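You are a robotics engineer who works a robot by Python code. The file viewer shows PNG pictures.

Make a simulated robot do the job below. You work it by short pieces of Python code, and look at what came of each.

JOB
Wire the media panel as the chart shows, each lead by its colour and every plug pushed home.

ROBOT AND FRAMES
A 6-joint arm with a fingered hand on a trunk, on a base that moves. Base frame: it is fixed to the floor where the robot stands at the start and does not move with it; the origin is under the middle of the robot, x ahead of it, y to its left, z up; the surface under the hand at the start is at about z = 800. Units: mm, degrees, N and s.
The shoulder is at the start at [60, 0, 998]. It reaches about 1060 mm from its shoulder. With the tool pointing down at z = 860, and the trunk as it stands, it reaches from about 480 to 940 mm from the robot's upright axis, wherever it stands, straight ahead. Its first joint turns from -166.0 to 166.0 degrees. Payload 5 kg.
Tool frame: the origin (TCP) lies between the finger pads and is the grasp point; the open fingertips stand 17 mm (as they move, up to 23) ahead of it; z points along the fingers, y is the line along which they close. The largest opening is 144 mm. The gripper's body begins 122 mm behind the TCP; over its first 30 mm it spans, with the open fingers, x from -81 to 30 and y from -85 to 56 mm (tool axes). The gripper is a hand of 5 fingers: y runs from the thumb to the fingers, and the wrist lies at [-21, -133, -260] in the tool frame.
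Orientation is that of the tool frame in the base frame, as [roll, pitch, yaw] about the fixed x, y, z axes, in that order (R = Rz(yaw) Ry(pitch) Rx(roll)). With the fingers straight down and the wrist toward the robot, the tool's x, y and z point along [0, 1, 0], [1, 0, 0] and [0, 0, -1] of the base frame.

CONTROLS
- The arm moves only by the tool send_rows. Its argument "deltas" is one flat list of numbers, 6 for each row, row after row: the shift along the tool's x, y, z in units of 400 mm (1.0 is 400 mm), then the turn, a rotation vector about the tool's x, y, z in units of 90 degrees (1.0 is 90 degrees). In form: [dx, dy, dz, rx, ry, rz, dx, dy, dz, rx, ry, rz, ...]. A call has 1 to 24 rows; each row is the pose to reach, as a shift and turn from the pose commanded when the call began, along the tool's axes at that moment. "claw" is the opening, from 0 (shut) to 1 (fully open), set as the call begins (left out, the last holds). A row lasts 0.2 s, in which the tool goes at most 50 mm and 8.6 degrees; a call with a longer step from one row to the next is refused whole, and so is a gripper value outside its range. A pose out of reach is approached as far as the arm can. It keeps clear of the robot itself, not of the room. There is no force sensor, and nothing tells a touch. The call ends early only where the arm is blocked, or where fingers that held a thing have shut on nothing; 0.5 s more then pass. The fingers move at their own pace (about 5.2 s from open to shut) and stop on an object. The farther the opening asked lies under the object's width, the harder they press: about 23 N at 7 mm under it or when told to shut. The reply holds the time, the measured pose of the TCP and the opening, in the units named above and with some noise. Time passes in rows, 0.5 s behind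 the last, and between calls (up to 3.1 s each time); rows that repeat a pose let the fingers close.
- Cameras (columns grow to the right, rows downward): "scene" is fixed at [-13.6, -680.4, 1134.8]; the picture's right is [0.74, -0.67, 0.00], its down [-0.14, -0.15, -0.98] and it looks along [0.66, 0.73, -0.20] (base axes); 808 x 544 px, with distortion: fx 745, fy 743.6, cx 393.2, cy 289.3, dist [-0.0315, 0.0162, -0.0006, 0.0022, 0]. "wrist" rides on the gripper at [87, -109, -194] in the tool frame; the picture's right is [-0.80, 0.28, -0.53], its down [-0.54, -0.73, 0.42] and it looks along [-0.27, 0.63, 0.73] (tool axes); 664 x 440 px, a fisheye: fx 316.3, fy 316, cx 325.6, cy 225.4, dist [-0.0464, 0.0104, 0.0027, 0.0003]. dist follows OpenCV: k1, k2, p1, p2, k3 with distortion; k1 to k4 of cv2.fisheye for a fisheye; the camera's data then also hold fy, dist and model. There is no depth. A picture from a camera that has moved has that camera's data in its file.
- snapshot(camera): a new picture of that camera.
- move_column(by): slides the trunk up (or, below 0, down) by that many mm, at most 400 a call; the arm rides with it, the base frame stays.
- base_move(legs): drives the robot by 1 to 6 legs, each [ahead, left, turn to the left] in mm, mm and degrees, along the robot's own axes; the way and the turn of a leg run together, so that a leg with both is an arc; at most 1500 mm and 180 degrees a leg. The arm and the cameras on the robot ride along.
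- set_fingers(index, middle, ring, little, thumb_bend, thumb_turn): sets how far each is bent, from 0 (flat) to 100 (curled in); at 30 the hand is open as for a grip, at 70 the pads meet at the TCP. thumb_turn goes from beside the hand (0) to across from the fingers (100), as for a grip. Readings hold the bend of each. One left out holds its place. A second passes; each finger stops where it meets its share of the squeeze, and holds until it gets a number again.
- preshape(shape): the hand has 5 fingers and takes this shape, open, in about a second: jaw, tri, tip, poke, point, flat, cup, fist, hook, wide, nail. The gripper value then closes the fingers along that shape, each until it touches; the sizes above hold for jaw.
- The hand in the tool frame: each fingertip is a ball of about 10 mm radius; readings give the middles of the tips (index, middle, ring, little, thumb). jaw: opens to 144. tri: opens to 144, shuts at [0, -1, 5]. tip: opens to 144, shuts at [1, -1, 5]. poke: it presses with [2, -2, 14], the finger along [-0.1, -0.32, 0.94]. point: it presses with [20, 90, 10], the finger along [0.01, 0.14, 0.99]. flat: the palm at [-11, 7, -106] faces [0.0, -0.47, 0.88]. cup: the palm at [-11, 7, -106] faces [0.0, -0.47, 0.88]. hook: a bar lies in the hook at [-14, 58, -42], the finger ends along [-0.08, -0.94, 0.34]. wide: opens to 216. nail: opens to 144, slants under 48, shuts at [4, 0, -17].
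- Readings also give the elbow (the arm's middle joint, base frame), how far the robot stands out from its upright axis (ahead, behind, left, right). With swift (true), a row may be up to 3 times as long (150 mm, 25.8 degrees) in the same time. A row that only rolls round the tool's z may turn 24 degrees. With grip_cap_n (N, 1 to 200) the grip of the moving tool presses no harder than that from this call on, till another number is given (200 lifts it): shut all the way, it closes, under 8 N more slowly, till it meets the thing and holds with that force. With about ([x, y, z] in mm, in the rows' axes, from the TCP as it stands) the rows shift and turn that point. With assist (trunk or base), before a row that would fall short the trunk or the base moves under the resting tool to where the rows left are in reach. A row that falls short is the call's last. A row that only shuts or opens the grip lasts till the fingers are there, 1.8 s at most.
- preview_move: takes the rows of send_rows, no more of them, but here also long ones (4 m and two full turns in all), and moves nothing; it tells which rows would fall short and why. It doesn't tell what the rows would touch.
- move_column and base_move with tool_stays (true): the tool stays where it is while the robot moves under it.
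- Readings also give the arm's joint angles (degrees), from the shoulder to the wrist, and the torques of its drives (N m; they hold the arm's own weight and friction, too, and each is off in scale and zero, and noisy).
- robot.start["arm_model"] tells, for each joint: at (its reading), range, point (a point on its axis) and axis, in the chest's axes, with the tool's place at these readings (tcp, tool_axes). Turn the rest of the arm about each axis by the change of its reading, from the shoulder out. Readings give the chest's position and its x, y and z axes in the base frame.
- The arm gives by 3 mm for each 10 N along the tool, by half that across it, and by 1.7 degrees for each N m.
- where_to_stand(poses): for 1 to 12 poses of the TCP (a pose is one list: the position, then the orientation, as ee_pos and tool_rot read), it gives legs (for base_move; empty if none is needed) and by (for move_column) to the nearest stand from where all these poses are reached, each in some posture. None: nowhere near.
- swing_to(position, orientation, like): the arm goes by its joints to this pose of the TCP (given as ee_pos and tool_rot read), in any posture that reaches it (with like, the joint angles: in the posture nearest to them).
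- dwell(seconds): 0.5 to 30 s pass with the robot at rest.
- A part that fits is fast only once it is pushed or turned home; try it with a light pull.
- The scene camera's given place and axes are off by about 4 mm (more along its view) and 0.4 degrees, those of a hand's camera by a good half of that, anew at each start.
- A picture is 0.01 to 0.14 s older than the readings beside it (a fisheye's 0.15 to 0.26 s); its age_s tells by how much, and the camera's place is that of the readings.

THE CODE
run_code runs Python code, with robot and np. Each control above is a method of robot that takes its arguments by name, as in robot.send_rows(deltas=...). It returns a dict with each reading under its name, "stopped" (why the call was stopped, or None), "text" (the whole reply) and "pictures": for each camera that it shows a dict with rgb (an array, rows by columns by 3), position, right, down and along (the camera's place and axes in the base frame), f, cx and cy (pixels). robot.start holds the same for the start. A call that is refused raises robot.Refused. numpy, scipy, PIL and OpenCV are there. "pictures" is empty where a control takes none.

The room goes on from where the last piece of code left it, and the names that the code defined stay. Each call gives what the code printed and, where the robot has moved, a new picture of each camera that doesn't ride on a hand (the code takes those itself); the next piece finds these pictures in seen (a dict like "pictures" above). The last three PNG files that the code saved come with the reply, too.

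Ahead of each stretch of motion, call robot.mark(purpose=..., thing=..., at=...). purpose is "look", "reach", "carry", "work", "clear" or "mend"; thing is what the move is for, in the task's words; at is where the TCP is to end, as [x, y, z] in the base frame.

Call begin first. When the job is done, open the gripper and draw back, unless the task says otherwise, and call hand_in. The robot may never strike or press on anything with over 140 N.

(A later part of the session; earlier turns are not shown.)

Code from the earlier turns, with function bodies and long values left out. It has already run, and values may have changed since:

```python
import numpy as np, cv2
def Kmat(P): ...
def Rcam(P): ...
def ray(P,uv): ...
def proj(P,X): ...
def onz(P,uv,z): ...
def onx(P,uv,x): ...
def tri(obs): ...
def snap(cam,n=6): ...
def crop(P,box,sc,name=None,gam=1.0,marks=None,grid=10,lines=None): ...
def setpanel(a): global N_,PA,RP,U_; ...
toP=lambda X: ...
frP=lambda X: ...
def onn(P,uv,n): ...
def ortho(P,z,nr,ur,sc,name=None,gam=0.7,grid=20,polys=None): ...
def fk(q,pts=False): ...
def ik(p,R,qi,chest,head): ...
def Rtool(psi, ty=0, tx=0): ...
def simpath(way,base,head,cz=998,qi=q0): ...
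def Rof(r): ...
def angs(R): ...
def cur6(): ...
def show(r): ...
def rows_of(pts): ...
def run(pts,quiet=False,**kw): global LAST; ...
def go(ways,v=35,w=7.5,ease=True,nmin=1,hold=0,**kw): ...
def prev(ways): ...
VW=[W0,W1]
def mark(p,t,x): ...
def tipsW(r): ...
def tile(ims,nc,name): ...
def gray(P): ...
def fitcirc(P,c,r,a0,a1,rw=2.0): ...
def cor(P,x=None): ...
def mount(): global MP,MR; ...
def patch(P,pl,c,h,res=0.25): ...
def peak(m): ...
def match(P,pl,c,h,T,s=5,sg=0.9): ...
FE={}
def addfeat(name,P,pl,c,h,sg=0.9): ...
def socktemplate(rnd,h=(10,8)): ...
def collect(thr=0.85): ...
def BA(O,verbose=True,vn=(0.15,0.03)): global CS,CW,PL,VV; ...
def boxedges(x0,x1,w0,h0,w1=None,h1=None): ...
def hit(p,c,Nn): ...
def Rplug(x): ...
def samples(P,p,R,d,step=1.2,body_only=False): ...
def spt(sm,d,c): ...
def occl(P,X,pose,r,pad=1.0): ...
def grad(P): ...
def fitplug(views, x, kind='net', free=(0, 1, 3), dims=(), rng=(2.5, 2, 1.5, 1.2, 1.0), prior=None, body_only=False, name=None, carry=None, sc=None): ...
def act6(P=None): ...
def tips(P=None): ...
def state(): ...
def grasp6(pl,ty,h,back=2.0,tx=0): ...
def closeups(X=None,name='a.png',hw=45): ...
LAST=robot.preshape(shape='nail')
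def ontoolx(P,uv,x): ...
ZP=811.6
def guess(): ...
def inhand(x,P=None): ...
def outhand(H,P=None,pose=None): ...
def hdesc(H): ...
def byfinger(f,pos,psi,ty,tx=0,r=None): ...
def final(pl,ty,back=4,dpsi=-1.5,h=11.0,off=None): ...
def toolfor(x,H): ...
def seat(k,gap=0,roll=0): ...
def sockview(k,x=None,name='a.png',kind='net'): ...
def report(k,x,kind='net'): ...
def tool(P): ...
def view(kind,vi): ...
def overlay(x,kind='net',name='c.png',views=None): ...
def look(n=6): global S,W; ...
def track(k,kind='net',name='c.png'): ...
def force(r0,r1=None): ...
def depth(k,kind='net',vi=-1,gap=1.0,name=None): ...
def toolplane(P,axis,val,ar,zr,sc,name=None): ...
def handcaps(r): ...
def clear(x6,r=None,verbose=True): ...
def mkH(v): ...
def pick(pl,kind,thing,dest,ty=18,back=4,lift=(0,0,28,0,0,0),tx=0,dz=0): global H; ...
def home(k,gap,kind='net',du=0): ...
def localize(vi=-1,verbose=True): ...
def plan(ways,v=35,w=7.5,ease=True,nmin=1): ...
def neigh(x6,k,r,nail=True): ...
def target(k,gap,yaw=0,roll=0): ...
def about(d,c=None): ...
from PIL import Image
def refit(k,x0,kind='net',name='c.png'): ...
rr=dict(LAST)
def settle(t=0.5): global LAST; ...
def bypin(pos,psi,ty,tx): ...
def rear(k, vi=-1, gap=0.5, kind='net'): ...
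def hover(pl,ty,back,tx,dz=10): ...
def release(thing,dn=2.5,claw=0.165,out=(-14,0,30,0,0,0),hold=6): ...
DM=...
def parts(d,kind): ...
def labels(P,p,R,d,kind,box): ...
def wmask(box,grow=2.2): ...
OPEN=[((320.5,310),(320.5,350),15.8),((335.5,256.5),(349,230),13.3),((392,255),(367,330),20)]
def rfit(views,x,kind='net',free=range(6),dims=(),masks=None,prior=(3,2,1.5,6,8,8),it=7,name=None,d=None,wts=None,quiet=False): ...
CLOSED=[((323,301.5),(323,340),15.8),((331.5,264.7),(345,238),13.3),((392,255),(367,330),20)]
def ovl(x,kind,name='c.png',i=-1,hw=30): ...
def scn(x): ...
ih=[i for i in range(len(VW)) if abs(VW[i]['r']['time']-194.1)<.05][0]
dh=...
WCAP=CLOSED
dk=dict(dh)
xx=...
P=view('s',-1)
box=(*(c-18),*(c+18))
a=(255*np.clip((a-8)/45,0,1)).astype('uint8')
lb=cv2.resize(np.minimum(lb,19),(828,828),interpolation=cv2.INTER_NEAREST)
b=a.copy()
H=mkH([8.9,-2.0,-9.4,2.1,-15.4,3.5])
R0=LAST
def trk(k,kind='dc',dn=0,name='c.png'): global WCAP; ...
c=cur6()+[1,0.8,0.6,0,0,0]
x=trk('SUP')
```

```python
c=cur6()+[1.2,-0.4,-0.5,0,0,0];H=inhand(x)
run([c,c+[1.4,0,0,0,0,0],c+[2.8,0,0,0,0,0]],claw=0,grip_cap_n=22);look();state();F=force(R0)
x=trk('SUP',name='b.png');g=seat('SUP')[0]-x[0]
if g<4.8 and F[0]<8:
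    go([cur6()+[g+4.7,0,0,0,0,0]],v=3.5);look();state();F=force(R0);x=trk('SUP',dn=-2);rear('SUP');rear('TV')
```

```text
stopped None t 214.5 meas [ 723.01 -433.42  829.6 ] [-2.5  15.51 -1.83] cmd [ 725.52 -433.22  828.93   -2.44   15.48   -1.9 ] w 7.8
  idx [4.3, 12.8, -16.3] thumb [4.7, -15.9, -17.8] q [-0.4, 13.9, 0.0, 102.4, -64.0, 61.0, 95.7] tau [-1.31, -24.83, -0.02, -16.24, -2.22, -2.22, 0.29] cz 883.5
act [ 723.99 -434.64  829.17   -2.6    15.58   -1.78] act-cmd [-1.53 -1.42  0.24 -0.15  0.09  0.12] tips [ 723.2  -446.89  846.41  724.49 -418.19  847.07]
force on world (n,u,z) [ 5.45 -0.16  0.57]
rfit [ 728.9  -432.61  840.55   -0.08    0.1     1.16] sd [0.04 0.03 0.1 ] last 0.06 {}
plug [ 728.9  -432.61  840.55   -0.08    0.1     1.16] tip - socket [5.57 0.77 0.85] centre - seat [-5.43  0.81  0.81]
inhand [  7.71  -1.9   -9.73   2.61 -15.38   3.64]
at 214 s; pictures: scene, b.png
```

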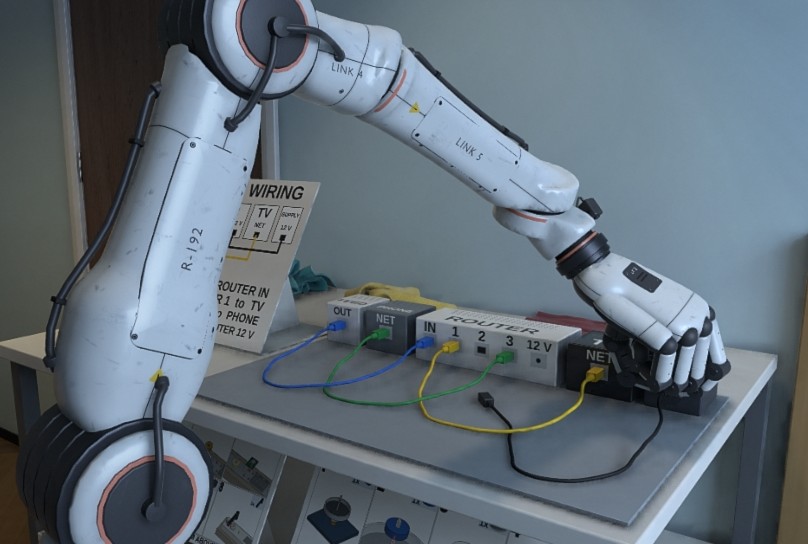

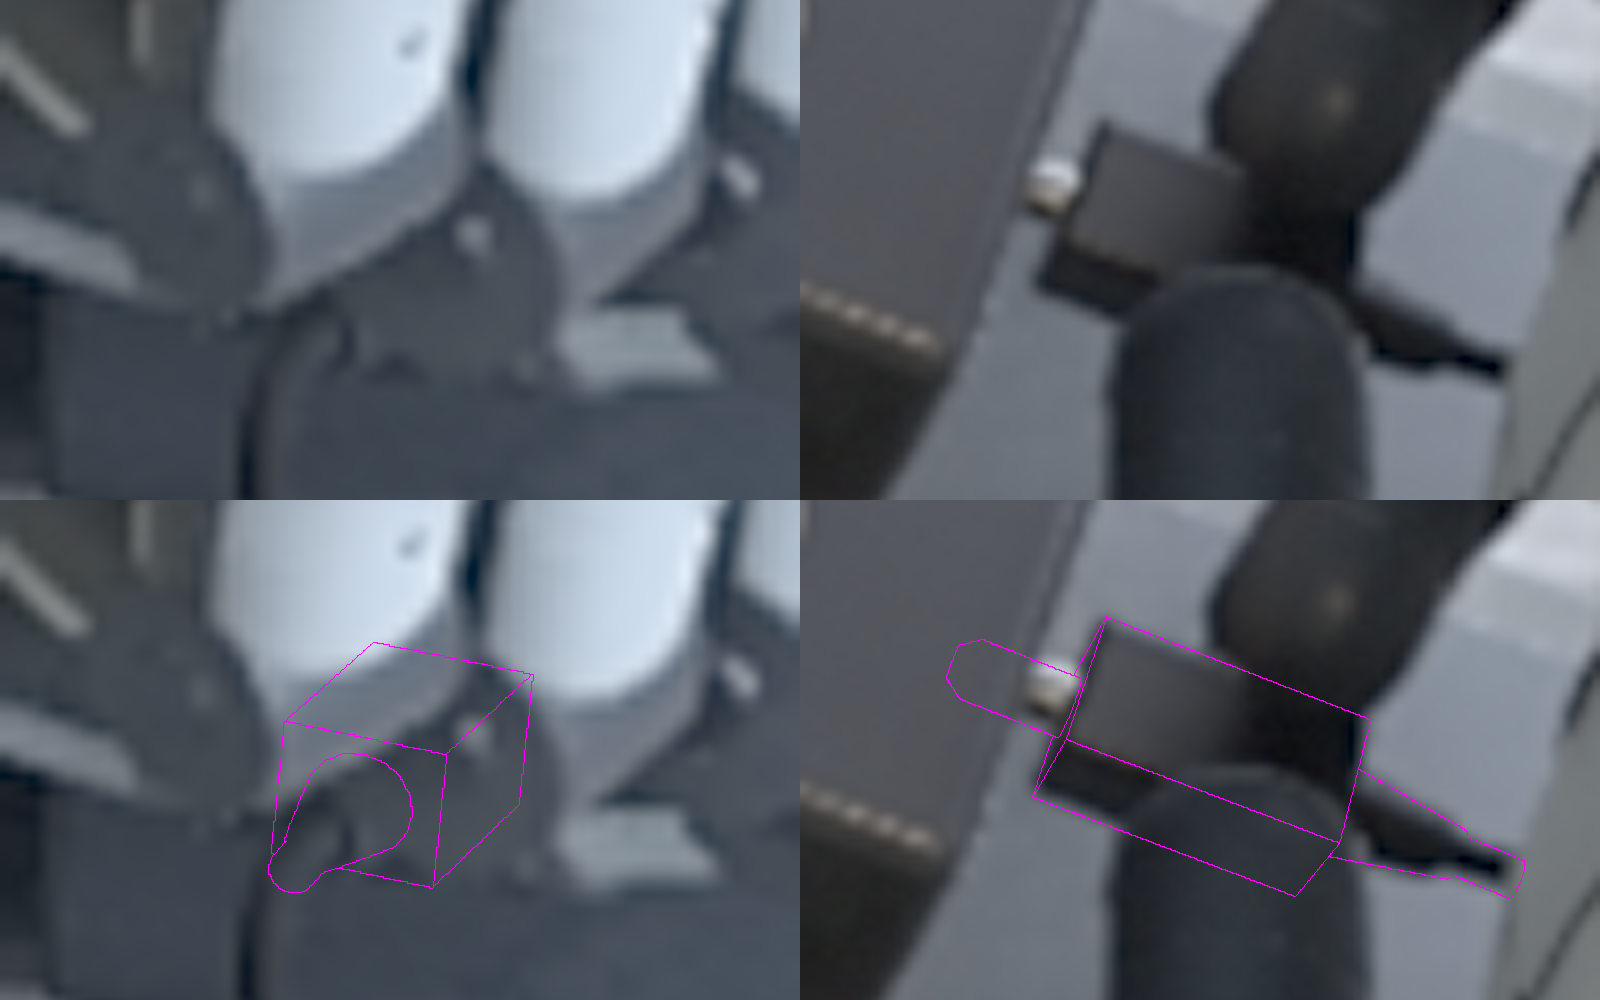

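```python
H=inhand(x)
go([cur6()+[g+4.6,-0.3,-0.3,0,0,0]],v=3.5);look();state();F=force(R0);x=trk('SUP',dn=-2);rear('SUP');rear('TV')
```

```text
stopped None t 215.7 meas [ 730.51 -434.24  828.6 ] [-2.67 15.41 -1.74] cmd [ 735.56 -433.52  828.63   -2.44   15.48   -1.9 ] w 7.9
  idx [4.3, 12.8, -16.3] thumb [2.1, -15.7, -18.3] q [-0.4, 15.1, 0.0, 101.0, -63.8, 61.2, 95.3] tau [-3.0, -26.1, 0.09, -19.15, -2.44, -4.47, 0.68] cz 883.5
act [ 730.38 -435.68  828.36   -2.64   15.66   -1.72] act-cmd [-5.17 -2.16 -0.27 -0.19  0.17  0.17] tips [ 729.56 -447.94  845.6   728.21 -419.32  846.07]
force on world (n,u,z) [15.39 -0.97  0.  ]
rfit [ 734.16 -433.22  839.75    1.43    0.19    1.21] sd [0.04 0.07 0.18] last 0.02 {}
plug [ 734.16 -433.22  839.75    1.43    0.19    1.21] tip - socket [10.82  0.78  0.09] centre - seat [-0.18  0.2   0.02]
inhand [  6.62  -2.29 -10.05   4.2  -15.31   4.06]
SUP rear gap [(0.2, 89), (0.1, 78), (0.4, 52), (0.25, 28), (-2.0, 5), (1.1, 10)]
TV rear gap [(0.65, 40), (0.5, 18), (0.75, 15), (0.4, 29), (0.7, 36), (0.55, 49), (0.75, 42)]
at 216 s; pictures: scene, c.png
```

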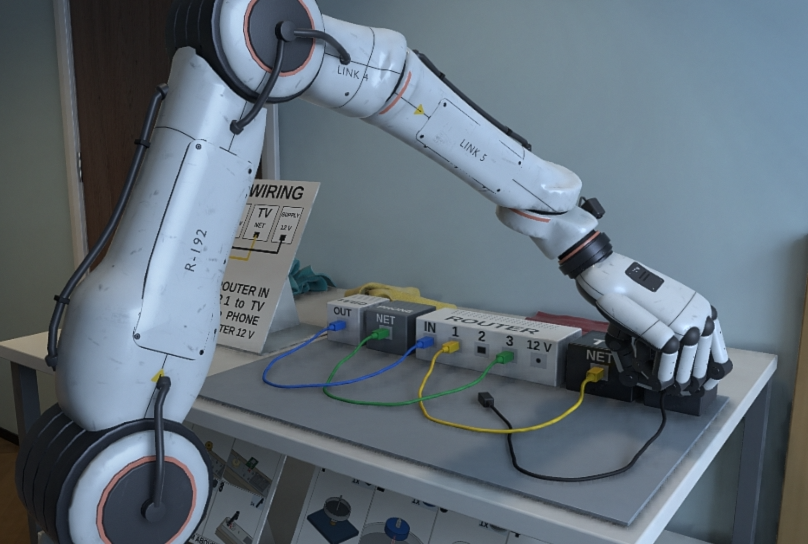

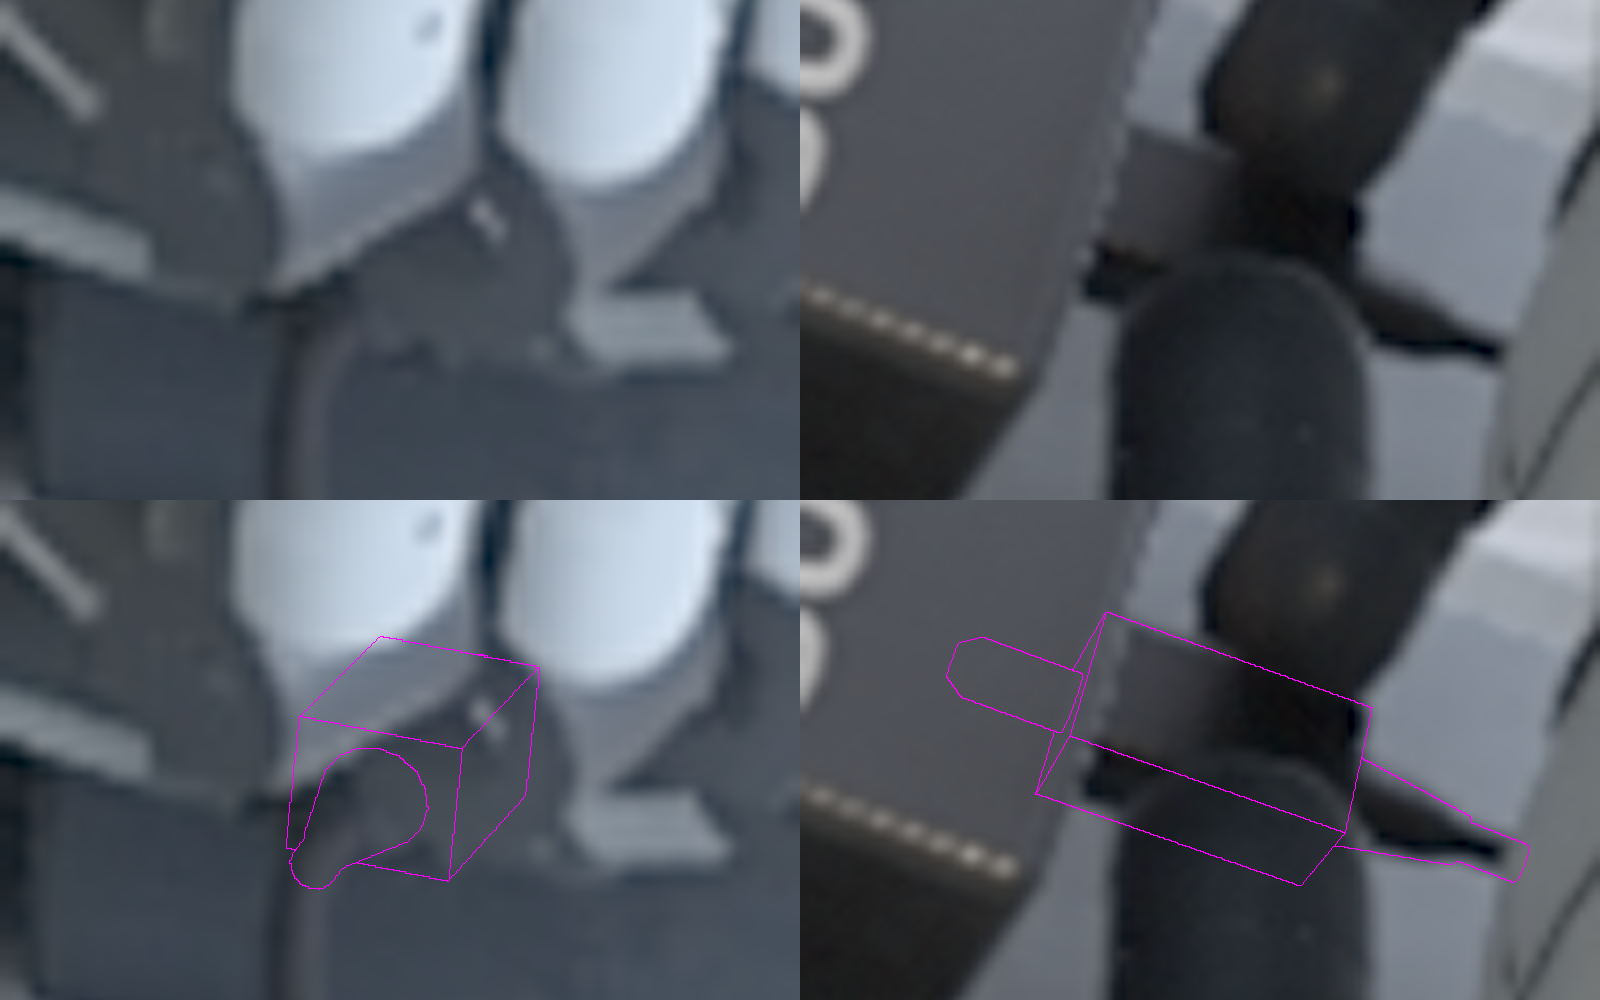

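```python
go([cur6()+[-9.3,0,0,0,0,0]],v=6);look(10);state();force(R0);rear('SUP');rear('TV')
kL,d=fitplug([view('s',-1)],[640,-233,ZP,48,0,0],'dc',rng=(4,3,2,1.5,1),body_only=True,name='a.png')
ortho(view('s',-1),811.6,(430,760),(-500,-100),3,'b.png');
```

```text
stopped None t 216.6 meas [ 728.54 -434.83  828.9 ] [-2.1  15.61 -1.83] cmd [ 726.26 -433.52  828.63   -2.44   15.48   -1.9 ] w 7.7
  idx [4.3, 12.8, -16.3] thumb [4.0, -16.5, -18.7] q [-0.3, 14.3, 0.0, 102.0, -63.7, 60.5, 95.3] tau [1.56, -24.63, 0.0, -13.05, -2.0, 0.14, -0.07] cz 883.4
act [ 729.67 -435.24  829.02   -2.08   15.69   -1.73] act-cmd [ 3.41 -1.71  0.38  0.36  0.21  0.17] tips [ 728.95 -447.5   846.25  729.08 -418.13  847.59]
force on world (n,u,z) [-5.36 -0.11  1.6 ]
SUP rear gap [(0.35, 75), (0.45, 91), (0.7, 66), (0.8, 26), (-1.55, 6), (0.45, 13), (2.5, 40)]
TV rear gap [(1.0, 43), (0.85, 29), (0.95, 26), (0.35, 19), (0.7, 30), (0.75, 45), (1.0, 52)]
fit [ 637.41 -234.    811.6    45.97    0.      0.  ] {} sd [0.29 0.21 0.67] n [84] rms 0.37
at 217 s; pictures: scene, a.png, b.png
```

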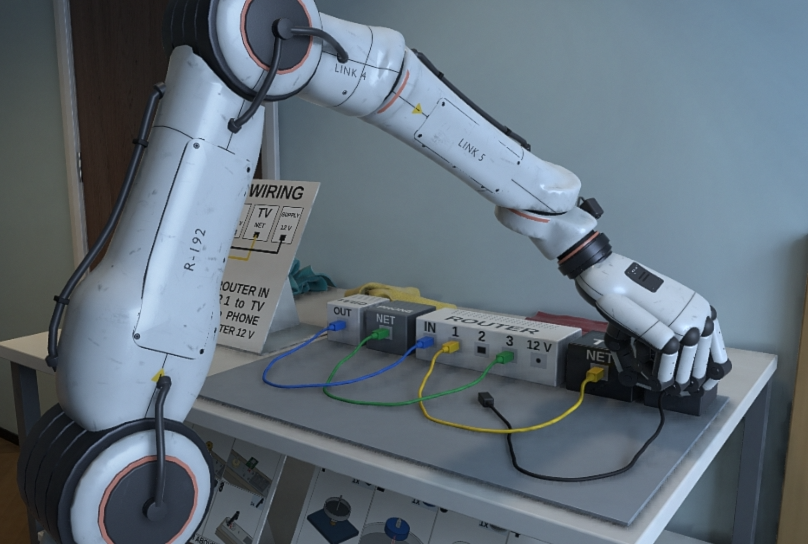

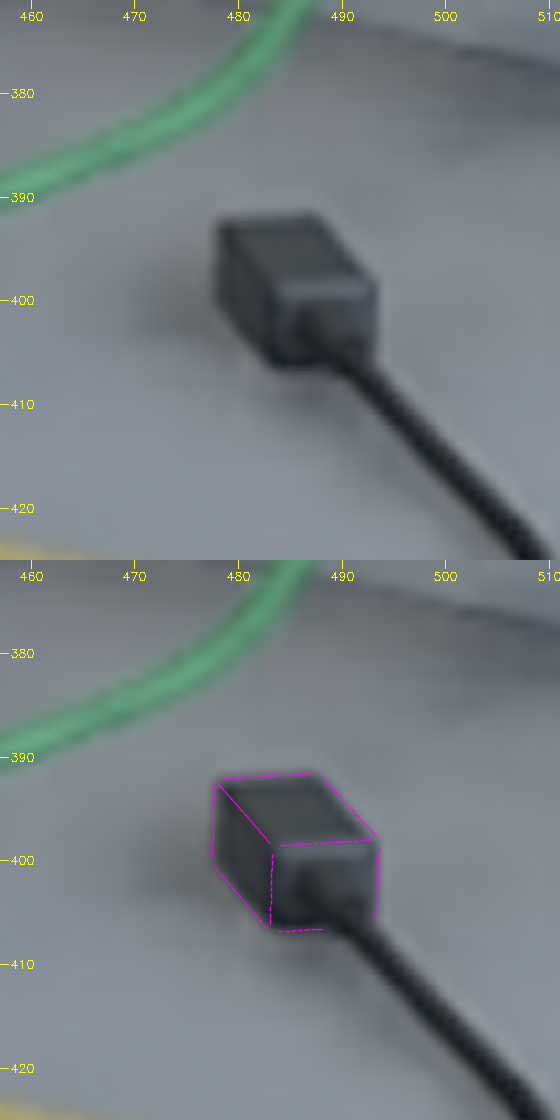

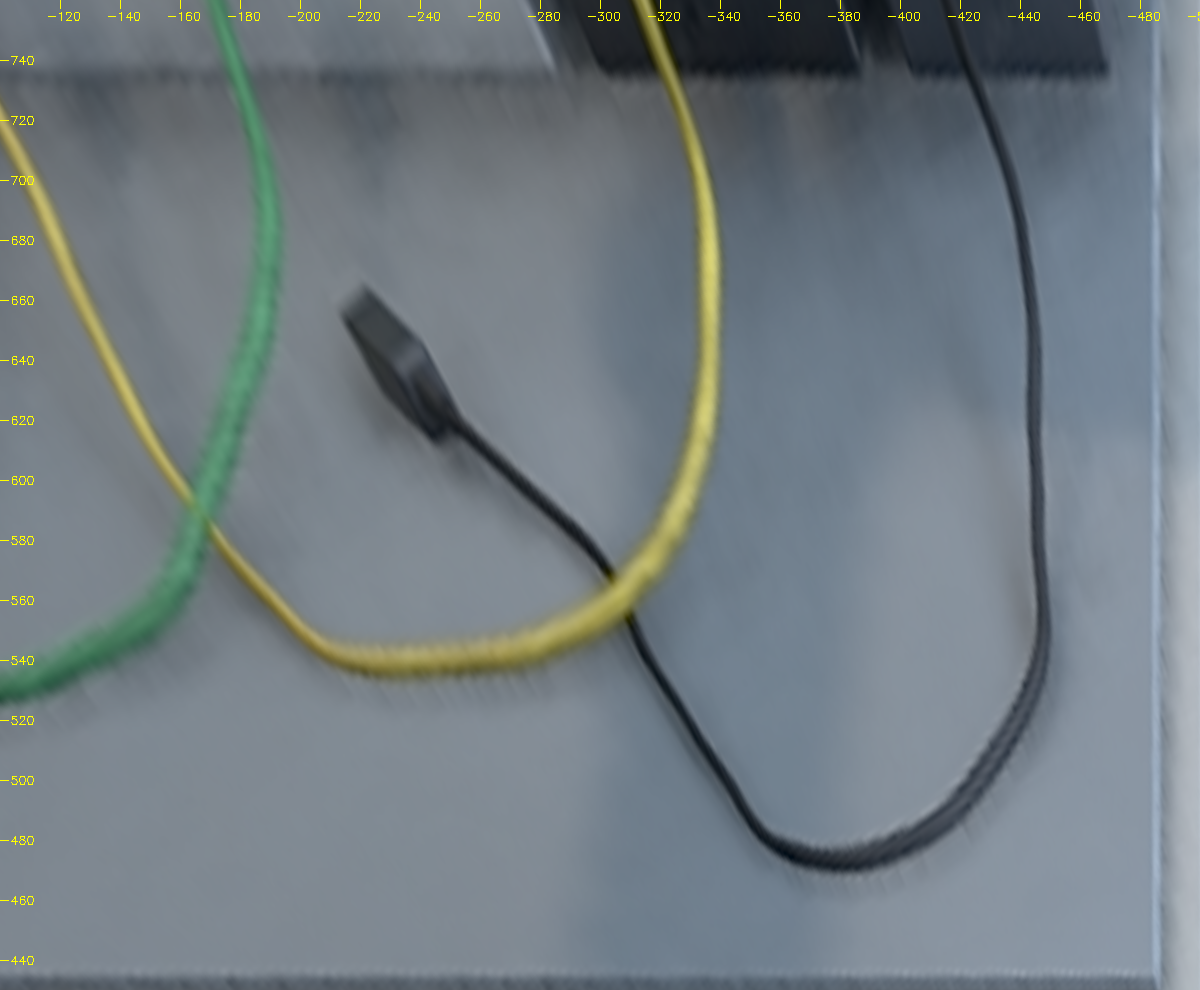

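```python
hv=hover(kL,13,8,4,dz=10.5)
ways=[[675,-330,872,20,14,1],hv+[4,-12,22,-3,0,0],hv]
for w in ways: clear(w)
release('black plug in SUPPLY',dn=3.3,out=(-16,6,33,2,0,1))
mark('reach','black plug (other end)',hv-[0,0,10,0,0,0])
go(ways);look(10);state();IH=len(VW)-1
pl,d=fitplug([view('w',-1)],kL,'dc',rng=(4,3,2,1.5,1),body_only=True);print(hdesc(inhand(pl)));ovl(pl,'dc')
```

```text
clear boxes (49.0, 1) chart [(370.4, 15), (379.4, 16), (412.4, 17), (434.2, 5)]
clear boxes (57.0, 2) chart [(327.5, 15), (336.5, 16), (369.8, 4), (369.8, 5)]
clear boxes (58.3, 2) chart [(317.4, 15), (326.4, 16), (359.0, 4), (359.0, 5)]
stopped None t 218.8 meas [ 713.07 -428.8   861.3 ] [-0.46 15.9  -0.96] cmd [ 713.56 -427.52  861.63   -0.44   15.48   -0.9 ] w 23.7
  idx [2.8, 23.3, -15.0] thumb [3.0, -23.2, -18.6] q [0.2, 9.6, 0.0, 103.0, -60.9, 61.5, 89.7] tau [0.59, -23.19, 0.04, -14.87, -1.87, -1.01, -0.02] cz 883.9
stopped None t 220.8 meas [ 630.4  -237.93  810.  ] [44.55 12.93  4.09] cmd [ 631.96 -237.83  810.55   44.47   13.      4.  ] w 23.7
  idx [2.8, 23.3, -15.0] thumb [3.0, -23.2, -18.6] q [-7.8, -10.1, 0.0, 129.9, -35.3, 34.8, 56.2] tau [0.77, -14.33, 0.09, -14.63, -0.79, -1.93, 0.03] cz 883.9
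act [ 632.   -239.27  812.09   44.37   13.12    3.4 ] act-cmd [ 0.04 -1.44  1.55 -0.11  0.12 -0.6 ] tips [ 648.41 -257.01  825.93  615.66 -224.42  832.23]
fit [ 637.64 -233.29  811.6    44.35    0.      0.  ] {} sd [0.08 0.09 0.53] n [56] rms 0.87
[  7.88  -0.29   2.36  -0.01 -13.12  -3.41]
at 221 s; pictures: scene, c.png
```

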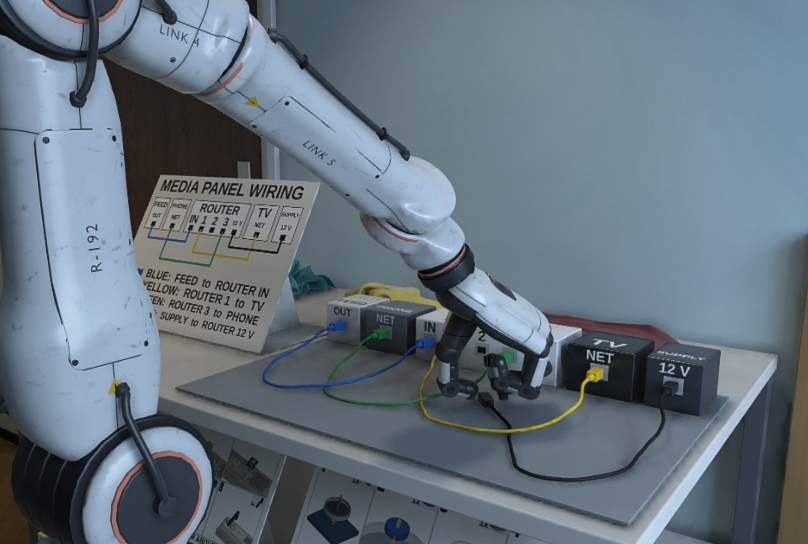

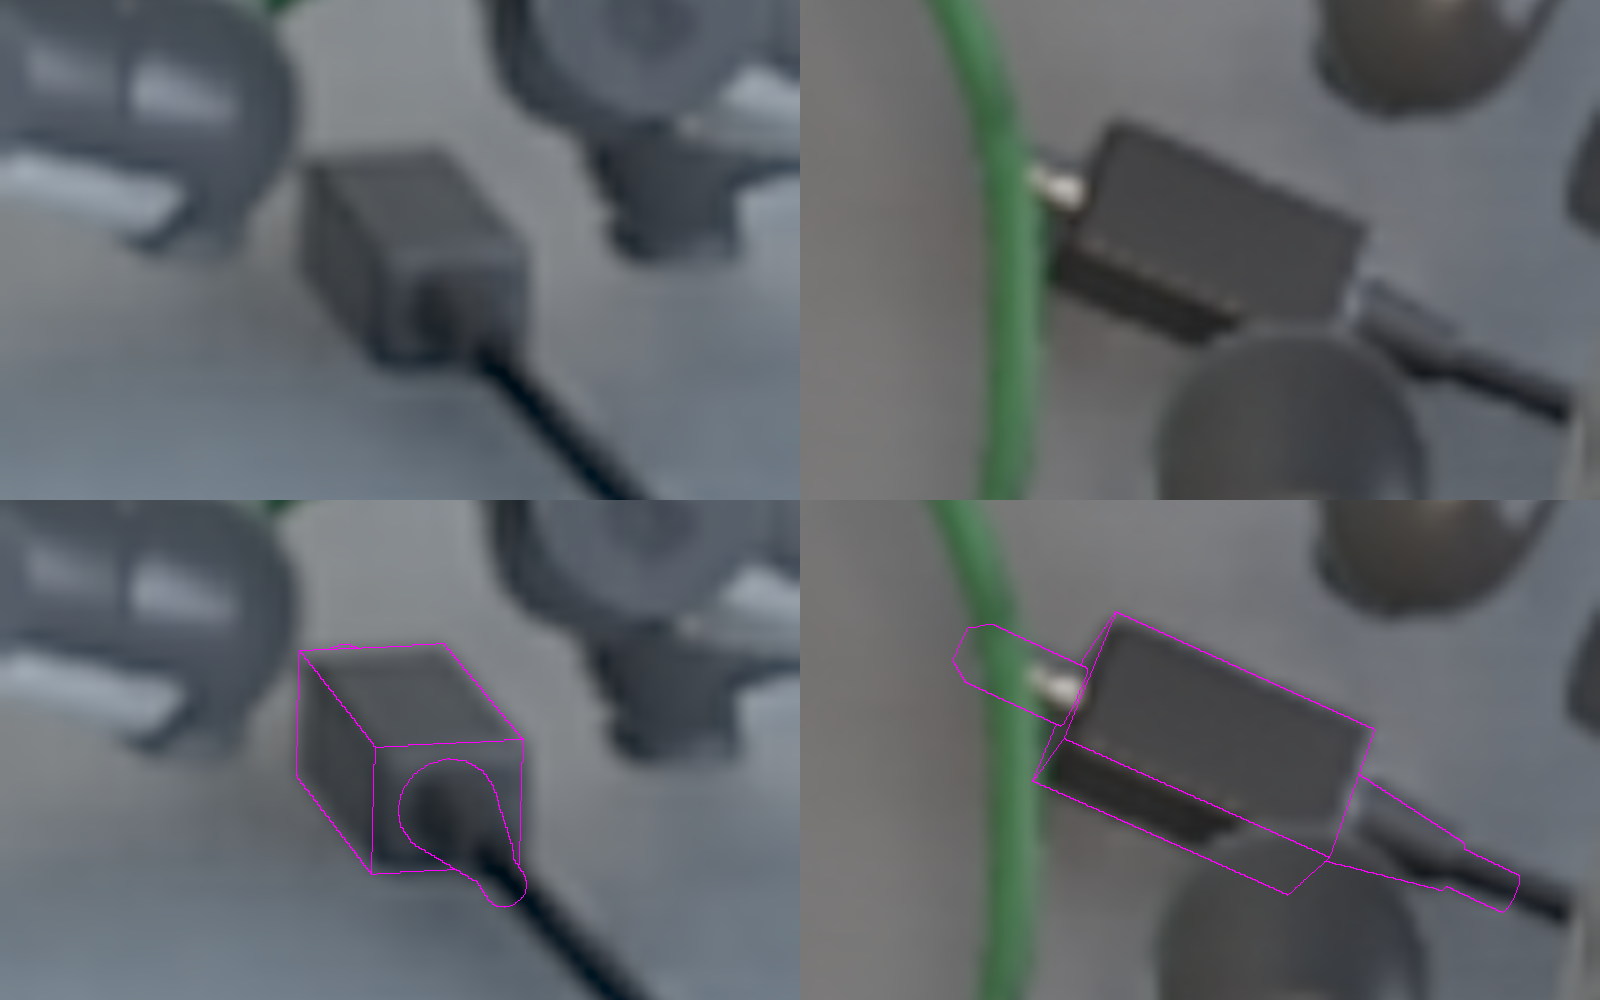

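```python
pl[3]=45.3
c=final(pl,13,8,off=[0,-1.4,0.3,0,0,0]);c[5]=4;c[2]=800.3;c[:2]+=np.array([-np.sin(np.radians(44)),np.cos(np.radians(44))])*0.8;print(c)
go([c+[0,0,4,0,0,0],c],v=7,quiet=True)
run([c]*4,claw=0,grip_cap_n=5);look();state()
x,d=fitplug([view('w',-1)],pl,'dc',free=range(6),prior=[2,2,.5,5,1.5,3],body_only=True);H=inhand(x);print('inhand',hdesc(H));ovl(x,'dc','b.png')
if 7<LAST['grip_width']<13:
    mark('carry','black plug to ROUTER 12 V',seat('12V'))
    go([c+[1,-3,14,0,0,0],c+[22,-14,30,-3,0,0]],v=7,claw=0,grip_cap_n=16);look(12);state()
    x,d=fitplug([view('w',-1)],outhand(H),'dc',free=range(6),prior=[2,2,.5,5,1.5,3],body_only=True);print('inhand',hdesc(inhand(x)));ovl(x,'dc')
```

```text
[ 632.42 -237.46  800.3    43.8    13.      4.  ]
stopped None t 223.5 meas [ 630.44 -238.25  801.4 ] [43.95 12.93  4.09] cmd [ 632.42 -237.46  800.3    43.8    13.      4.  ] w 8.8
  idx [4.8, 13.3, -15.4] thumb [2.4, -17.2, -18.3] q [-8.1, -9.1, 0.0, 130.4, -36.8, 33.6, 59.1] tau [0.28, -14.99, -0.02, -14.1, -0.83, -1.67, -0.01] cz 883.9
act [ 632.06 -237.84  800.94   44.05   12.84    4.21] act-cmd [-0.35 -0.38  0.64  0.25 -0.16  0.21] tips [ 643.01 -247.35  816.    619.83 -227.68  820.52]
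fit [ 636.81 -233.62  811.34   47.28   -3.33    1.29] {} sd [0.16 0.31 0.6  1.18 1.68 1.1 ] n [38] rms 0.69
inhand [  8.49  -0.5   -8.73   3.1  -16.38  -2.23]
stopped None t 225.5 meas [ 653.89 -251.34  830.8 ] [40.96 13.33  3.99] cmd [ 654.42 -251.46  830.3    40.8    13.      4.  ] w 8.2
  idx [4.6, 12.7, -16.4] thumb [3.3, -15.8, -18.1] q [-7.2, -7.5, 0.0, 124.5, -36.6, 38.7, 57.4] tau [0.41, -16.73, 0.2, -14.92, -1.0, -1.94, 0.1] cz 883.9
act [ 653.35 -252.39  830.46   41.32   12.88    4.05] act-cmd [-1.06 -0.92  0.16  0.52 -0.12  0.05] tips [ 663.13 -262.25  846.53  643.19 -242.06  849.9 ]
fit [ 657.79 -248.09  840.74   43.71   -2.93    2.59] {} sd [0.15 0.26 0.5  1.06 1.22 1.53] n [35] rms 0.72
inhand [  8.3   -1.02  -8.6    2.26 -15.96  -0.95]
at 226 s; pictures: scene, b.png, c.png
```

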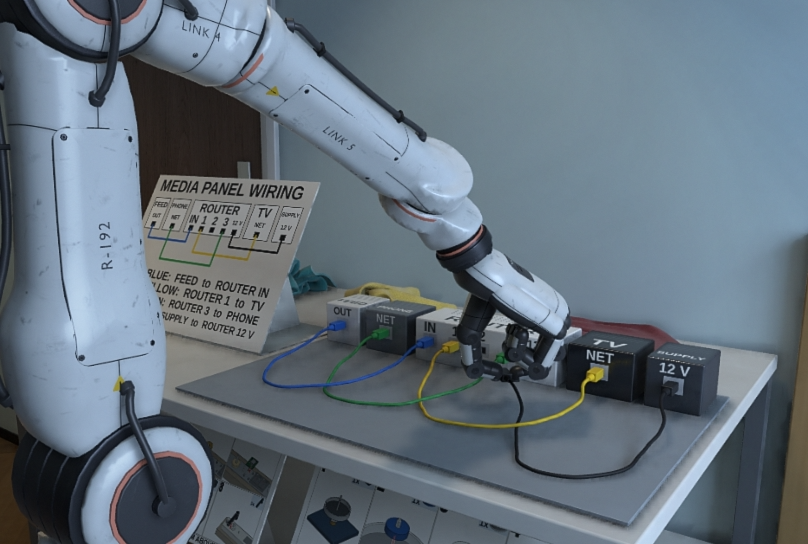

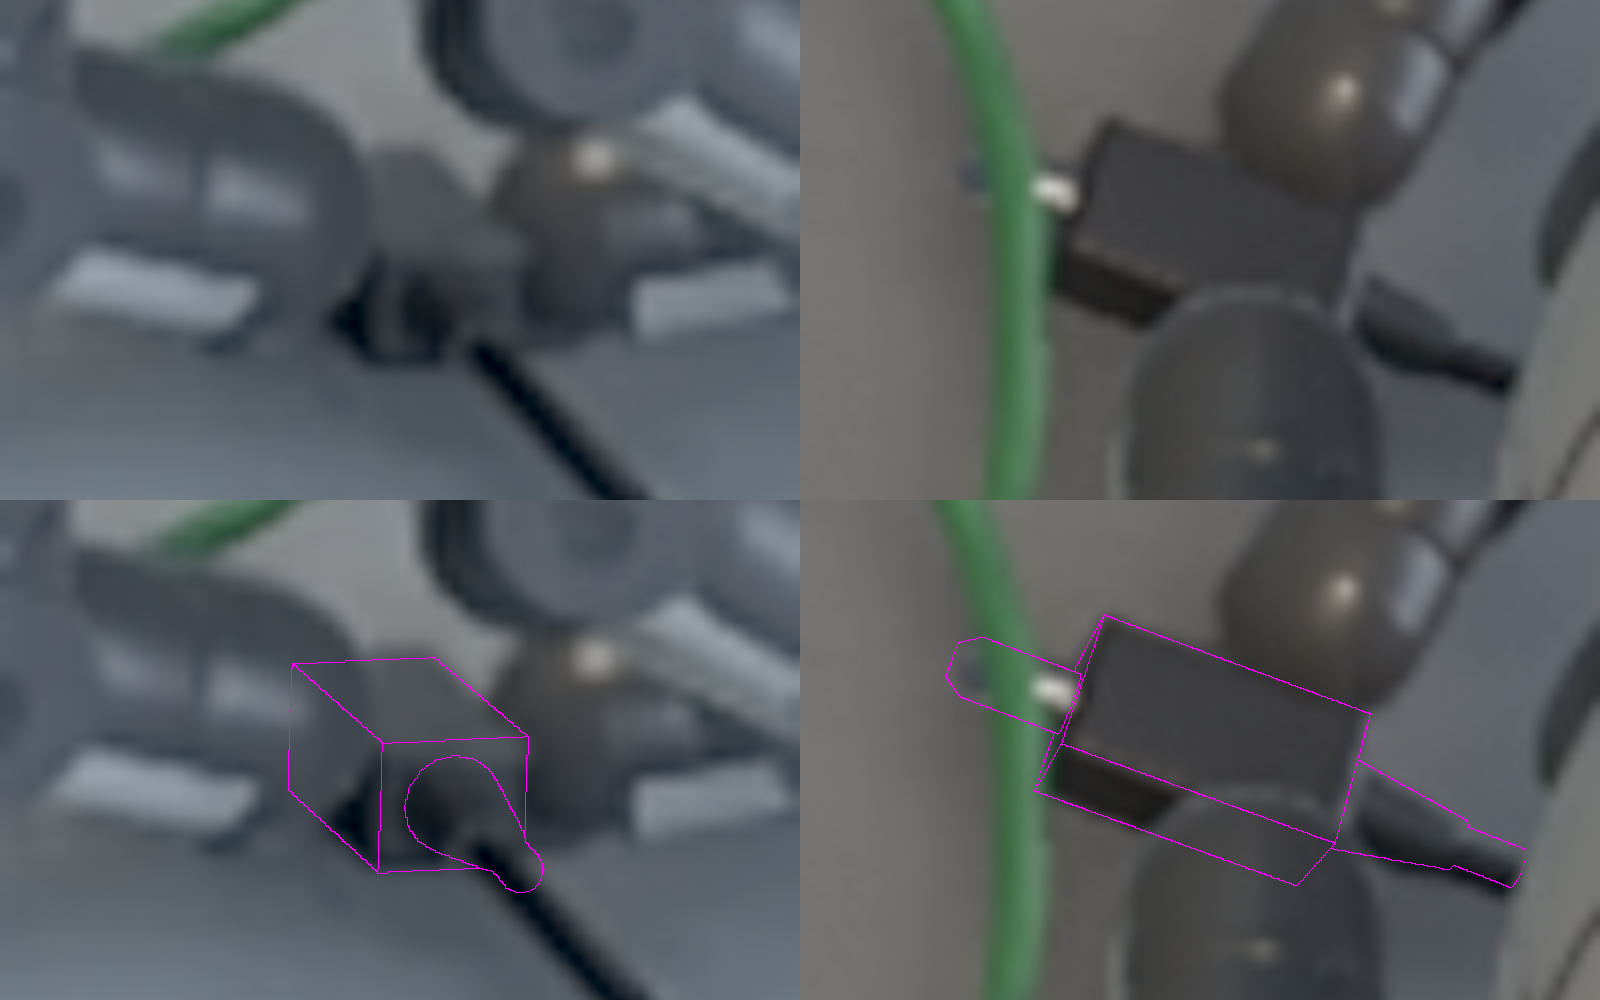

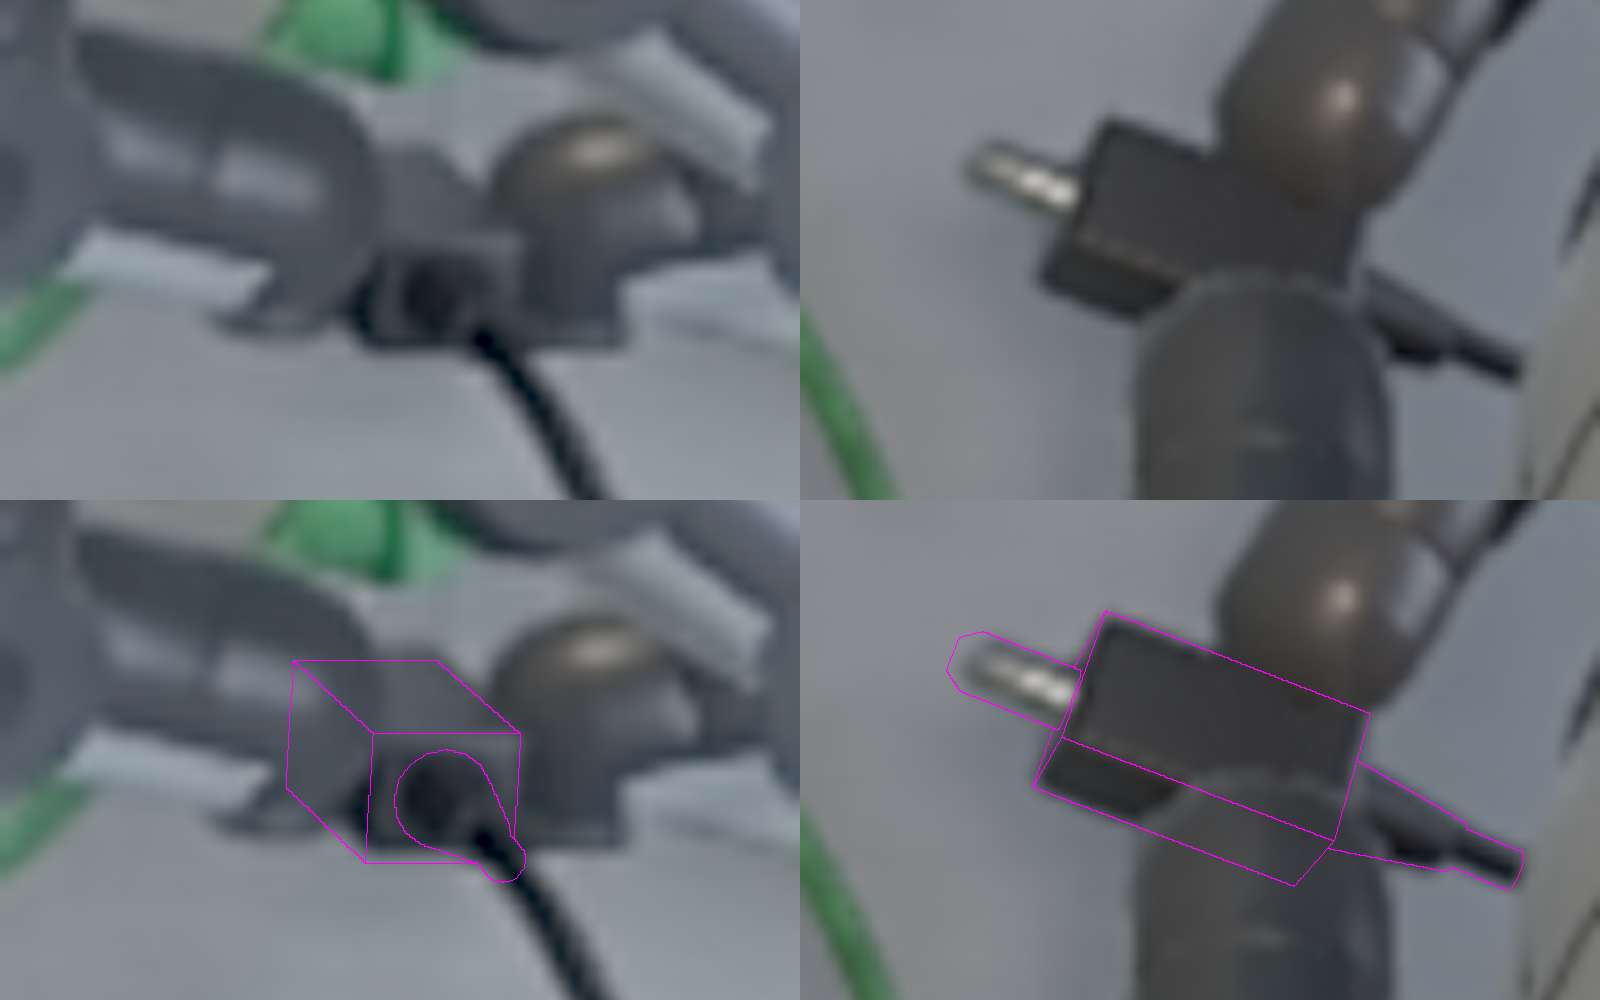

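```python
x[2]=841.85;x[4]=-0.7;x[:2]+=[0,0.7];x[3]+=1.3
x,_d=rfit([view('w',-1)],x,'dc',free=(0,1,3),prior=(3,2,1,6,8,3),it=5);H=inhand(x);print(hdesc(H));ovl(x,'dc','b.png')
xf,_d=rfit([view('w',-1)],x,'dc',prior=(3,2,.3,6,8,3),it=5);print('free',hdesc(inhand(xf)))
for rl in(5,6,7,8): print(rl,neigh(toolfor(seat('12V',-2.5,roll=rl),H),'3',rr))
c=toolfor(seat('12V',10+12,roll=6.5),H)+[0,1.4,0.3,0,0,0];print(c)
ways=[[682,-254,832,16,13,6.5],c+[-6,0,0.5,3,0,0],c]
for w in ways: clear(w);print(neigh(np.array(w,float),'3',rr))
go(ways,v=14);look(12);state()
x=trk('12V')
xf,_d=rfit([view('w',-1)],x,'dc',prior=(3,2,.3,6,8,3),it=5);print('free',hdesc(inhand(xf)));report('12V',xf,'dc')
```

```text
rfit [ 657.46 -247.57  841.85   44.96   -0.7     2.59] sd [0.02 0.02 0.08] last 0.02 {}
[  8.63  -1.7   -9.62   3.68 -13.81  -0.63]
rfit [ 657.43 -247.62  841.85   44.33   -2.21    2.73] sd [0.05 0.11 0.23 0.18 0.35 0.52] last 0.18 {}
free [  8.57  -1.68  -9.63   2.95 -15.28  -0.65]
5 [-0.26  0.    5.41]
6 [0.39 0.   5.41]
7 [1.03 0.   5.41]
8 [1.67 0.7  5.41]
[ 706.09 -252.45  828.56   -3.46   13.33    7.99]
clear boxes (35.4, 2) chart [(306.8, 15), (315.8, 16), (341.4, 17), (358.9, 5)]
[33.42 33.98 37.42]
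clear boxes (36.0, 3) chart [(305.1, 17), (313.3, 15), (322.3, 16), (348.6, 14)]
[11.55 13.2  33.97]
clear boxes (28.4, 4) chart [(297.2, 17), (314.8, 15), (323.8, 16), (343.9, 14)]
[ 7.37  8.71 29.91]
stopped None t 227.6 meas [ 706.11 -253.09  828.1 ] [-3.56 13.22  7.79] cmd [ 706.09 -252.45  828.56   -3.46   13.33    7.99] w 7.6
  idx [6.1, 13.1, -15.4] thumb [3.3, -15.8, -18.1] q [-16.3, 9.9, 0.0, 104.1, -55.6, 74.1, 97.4] tau [-0.04, -22.74, -0.3, -13.05, -1.93, -0.87, 0.08] cz 883.9
act [ 706.87 -253.15  829.41   -3.27   13.46    8.02] act-cmd [ 0.79 -0.69  0.85  0.19  0.12  0.03] tips [ 708.35 -268.52  843.81  706.62 -240.03  849.8 ]
rfit [ 713.5  -253.35  840.9     1.43    0.12    6.52] sd [0.03 0.03 0.12] last 0.04 {}
plug [ 713.5  -253.35  840.9     1.43    0.12    6.52] tip - socket [-9.76  1.36  1.21] centre - seat [-20.75   0.77   1.16]
inhand [  9.09  -1.78  -9.5    4.81 -13.94  -0.35]
rfit [ 713.5  -253.28  841.09    0.55   -2.65   10.03] sd [0.05 0.1  0.25 0.2  0.45 0.75] last 0.1 {}
free [  9.13  -1.87  -9.68   3.56 -16.59   2.84]
plug [ 713.5  -253.28  841.09    0.55   -2.65   10.03] tip - socket [-9.78  1.06  0.28] centre - seat [-20.75   0.84   1.36]
at 228 s; pictures: scene, b.png, c.png
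```

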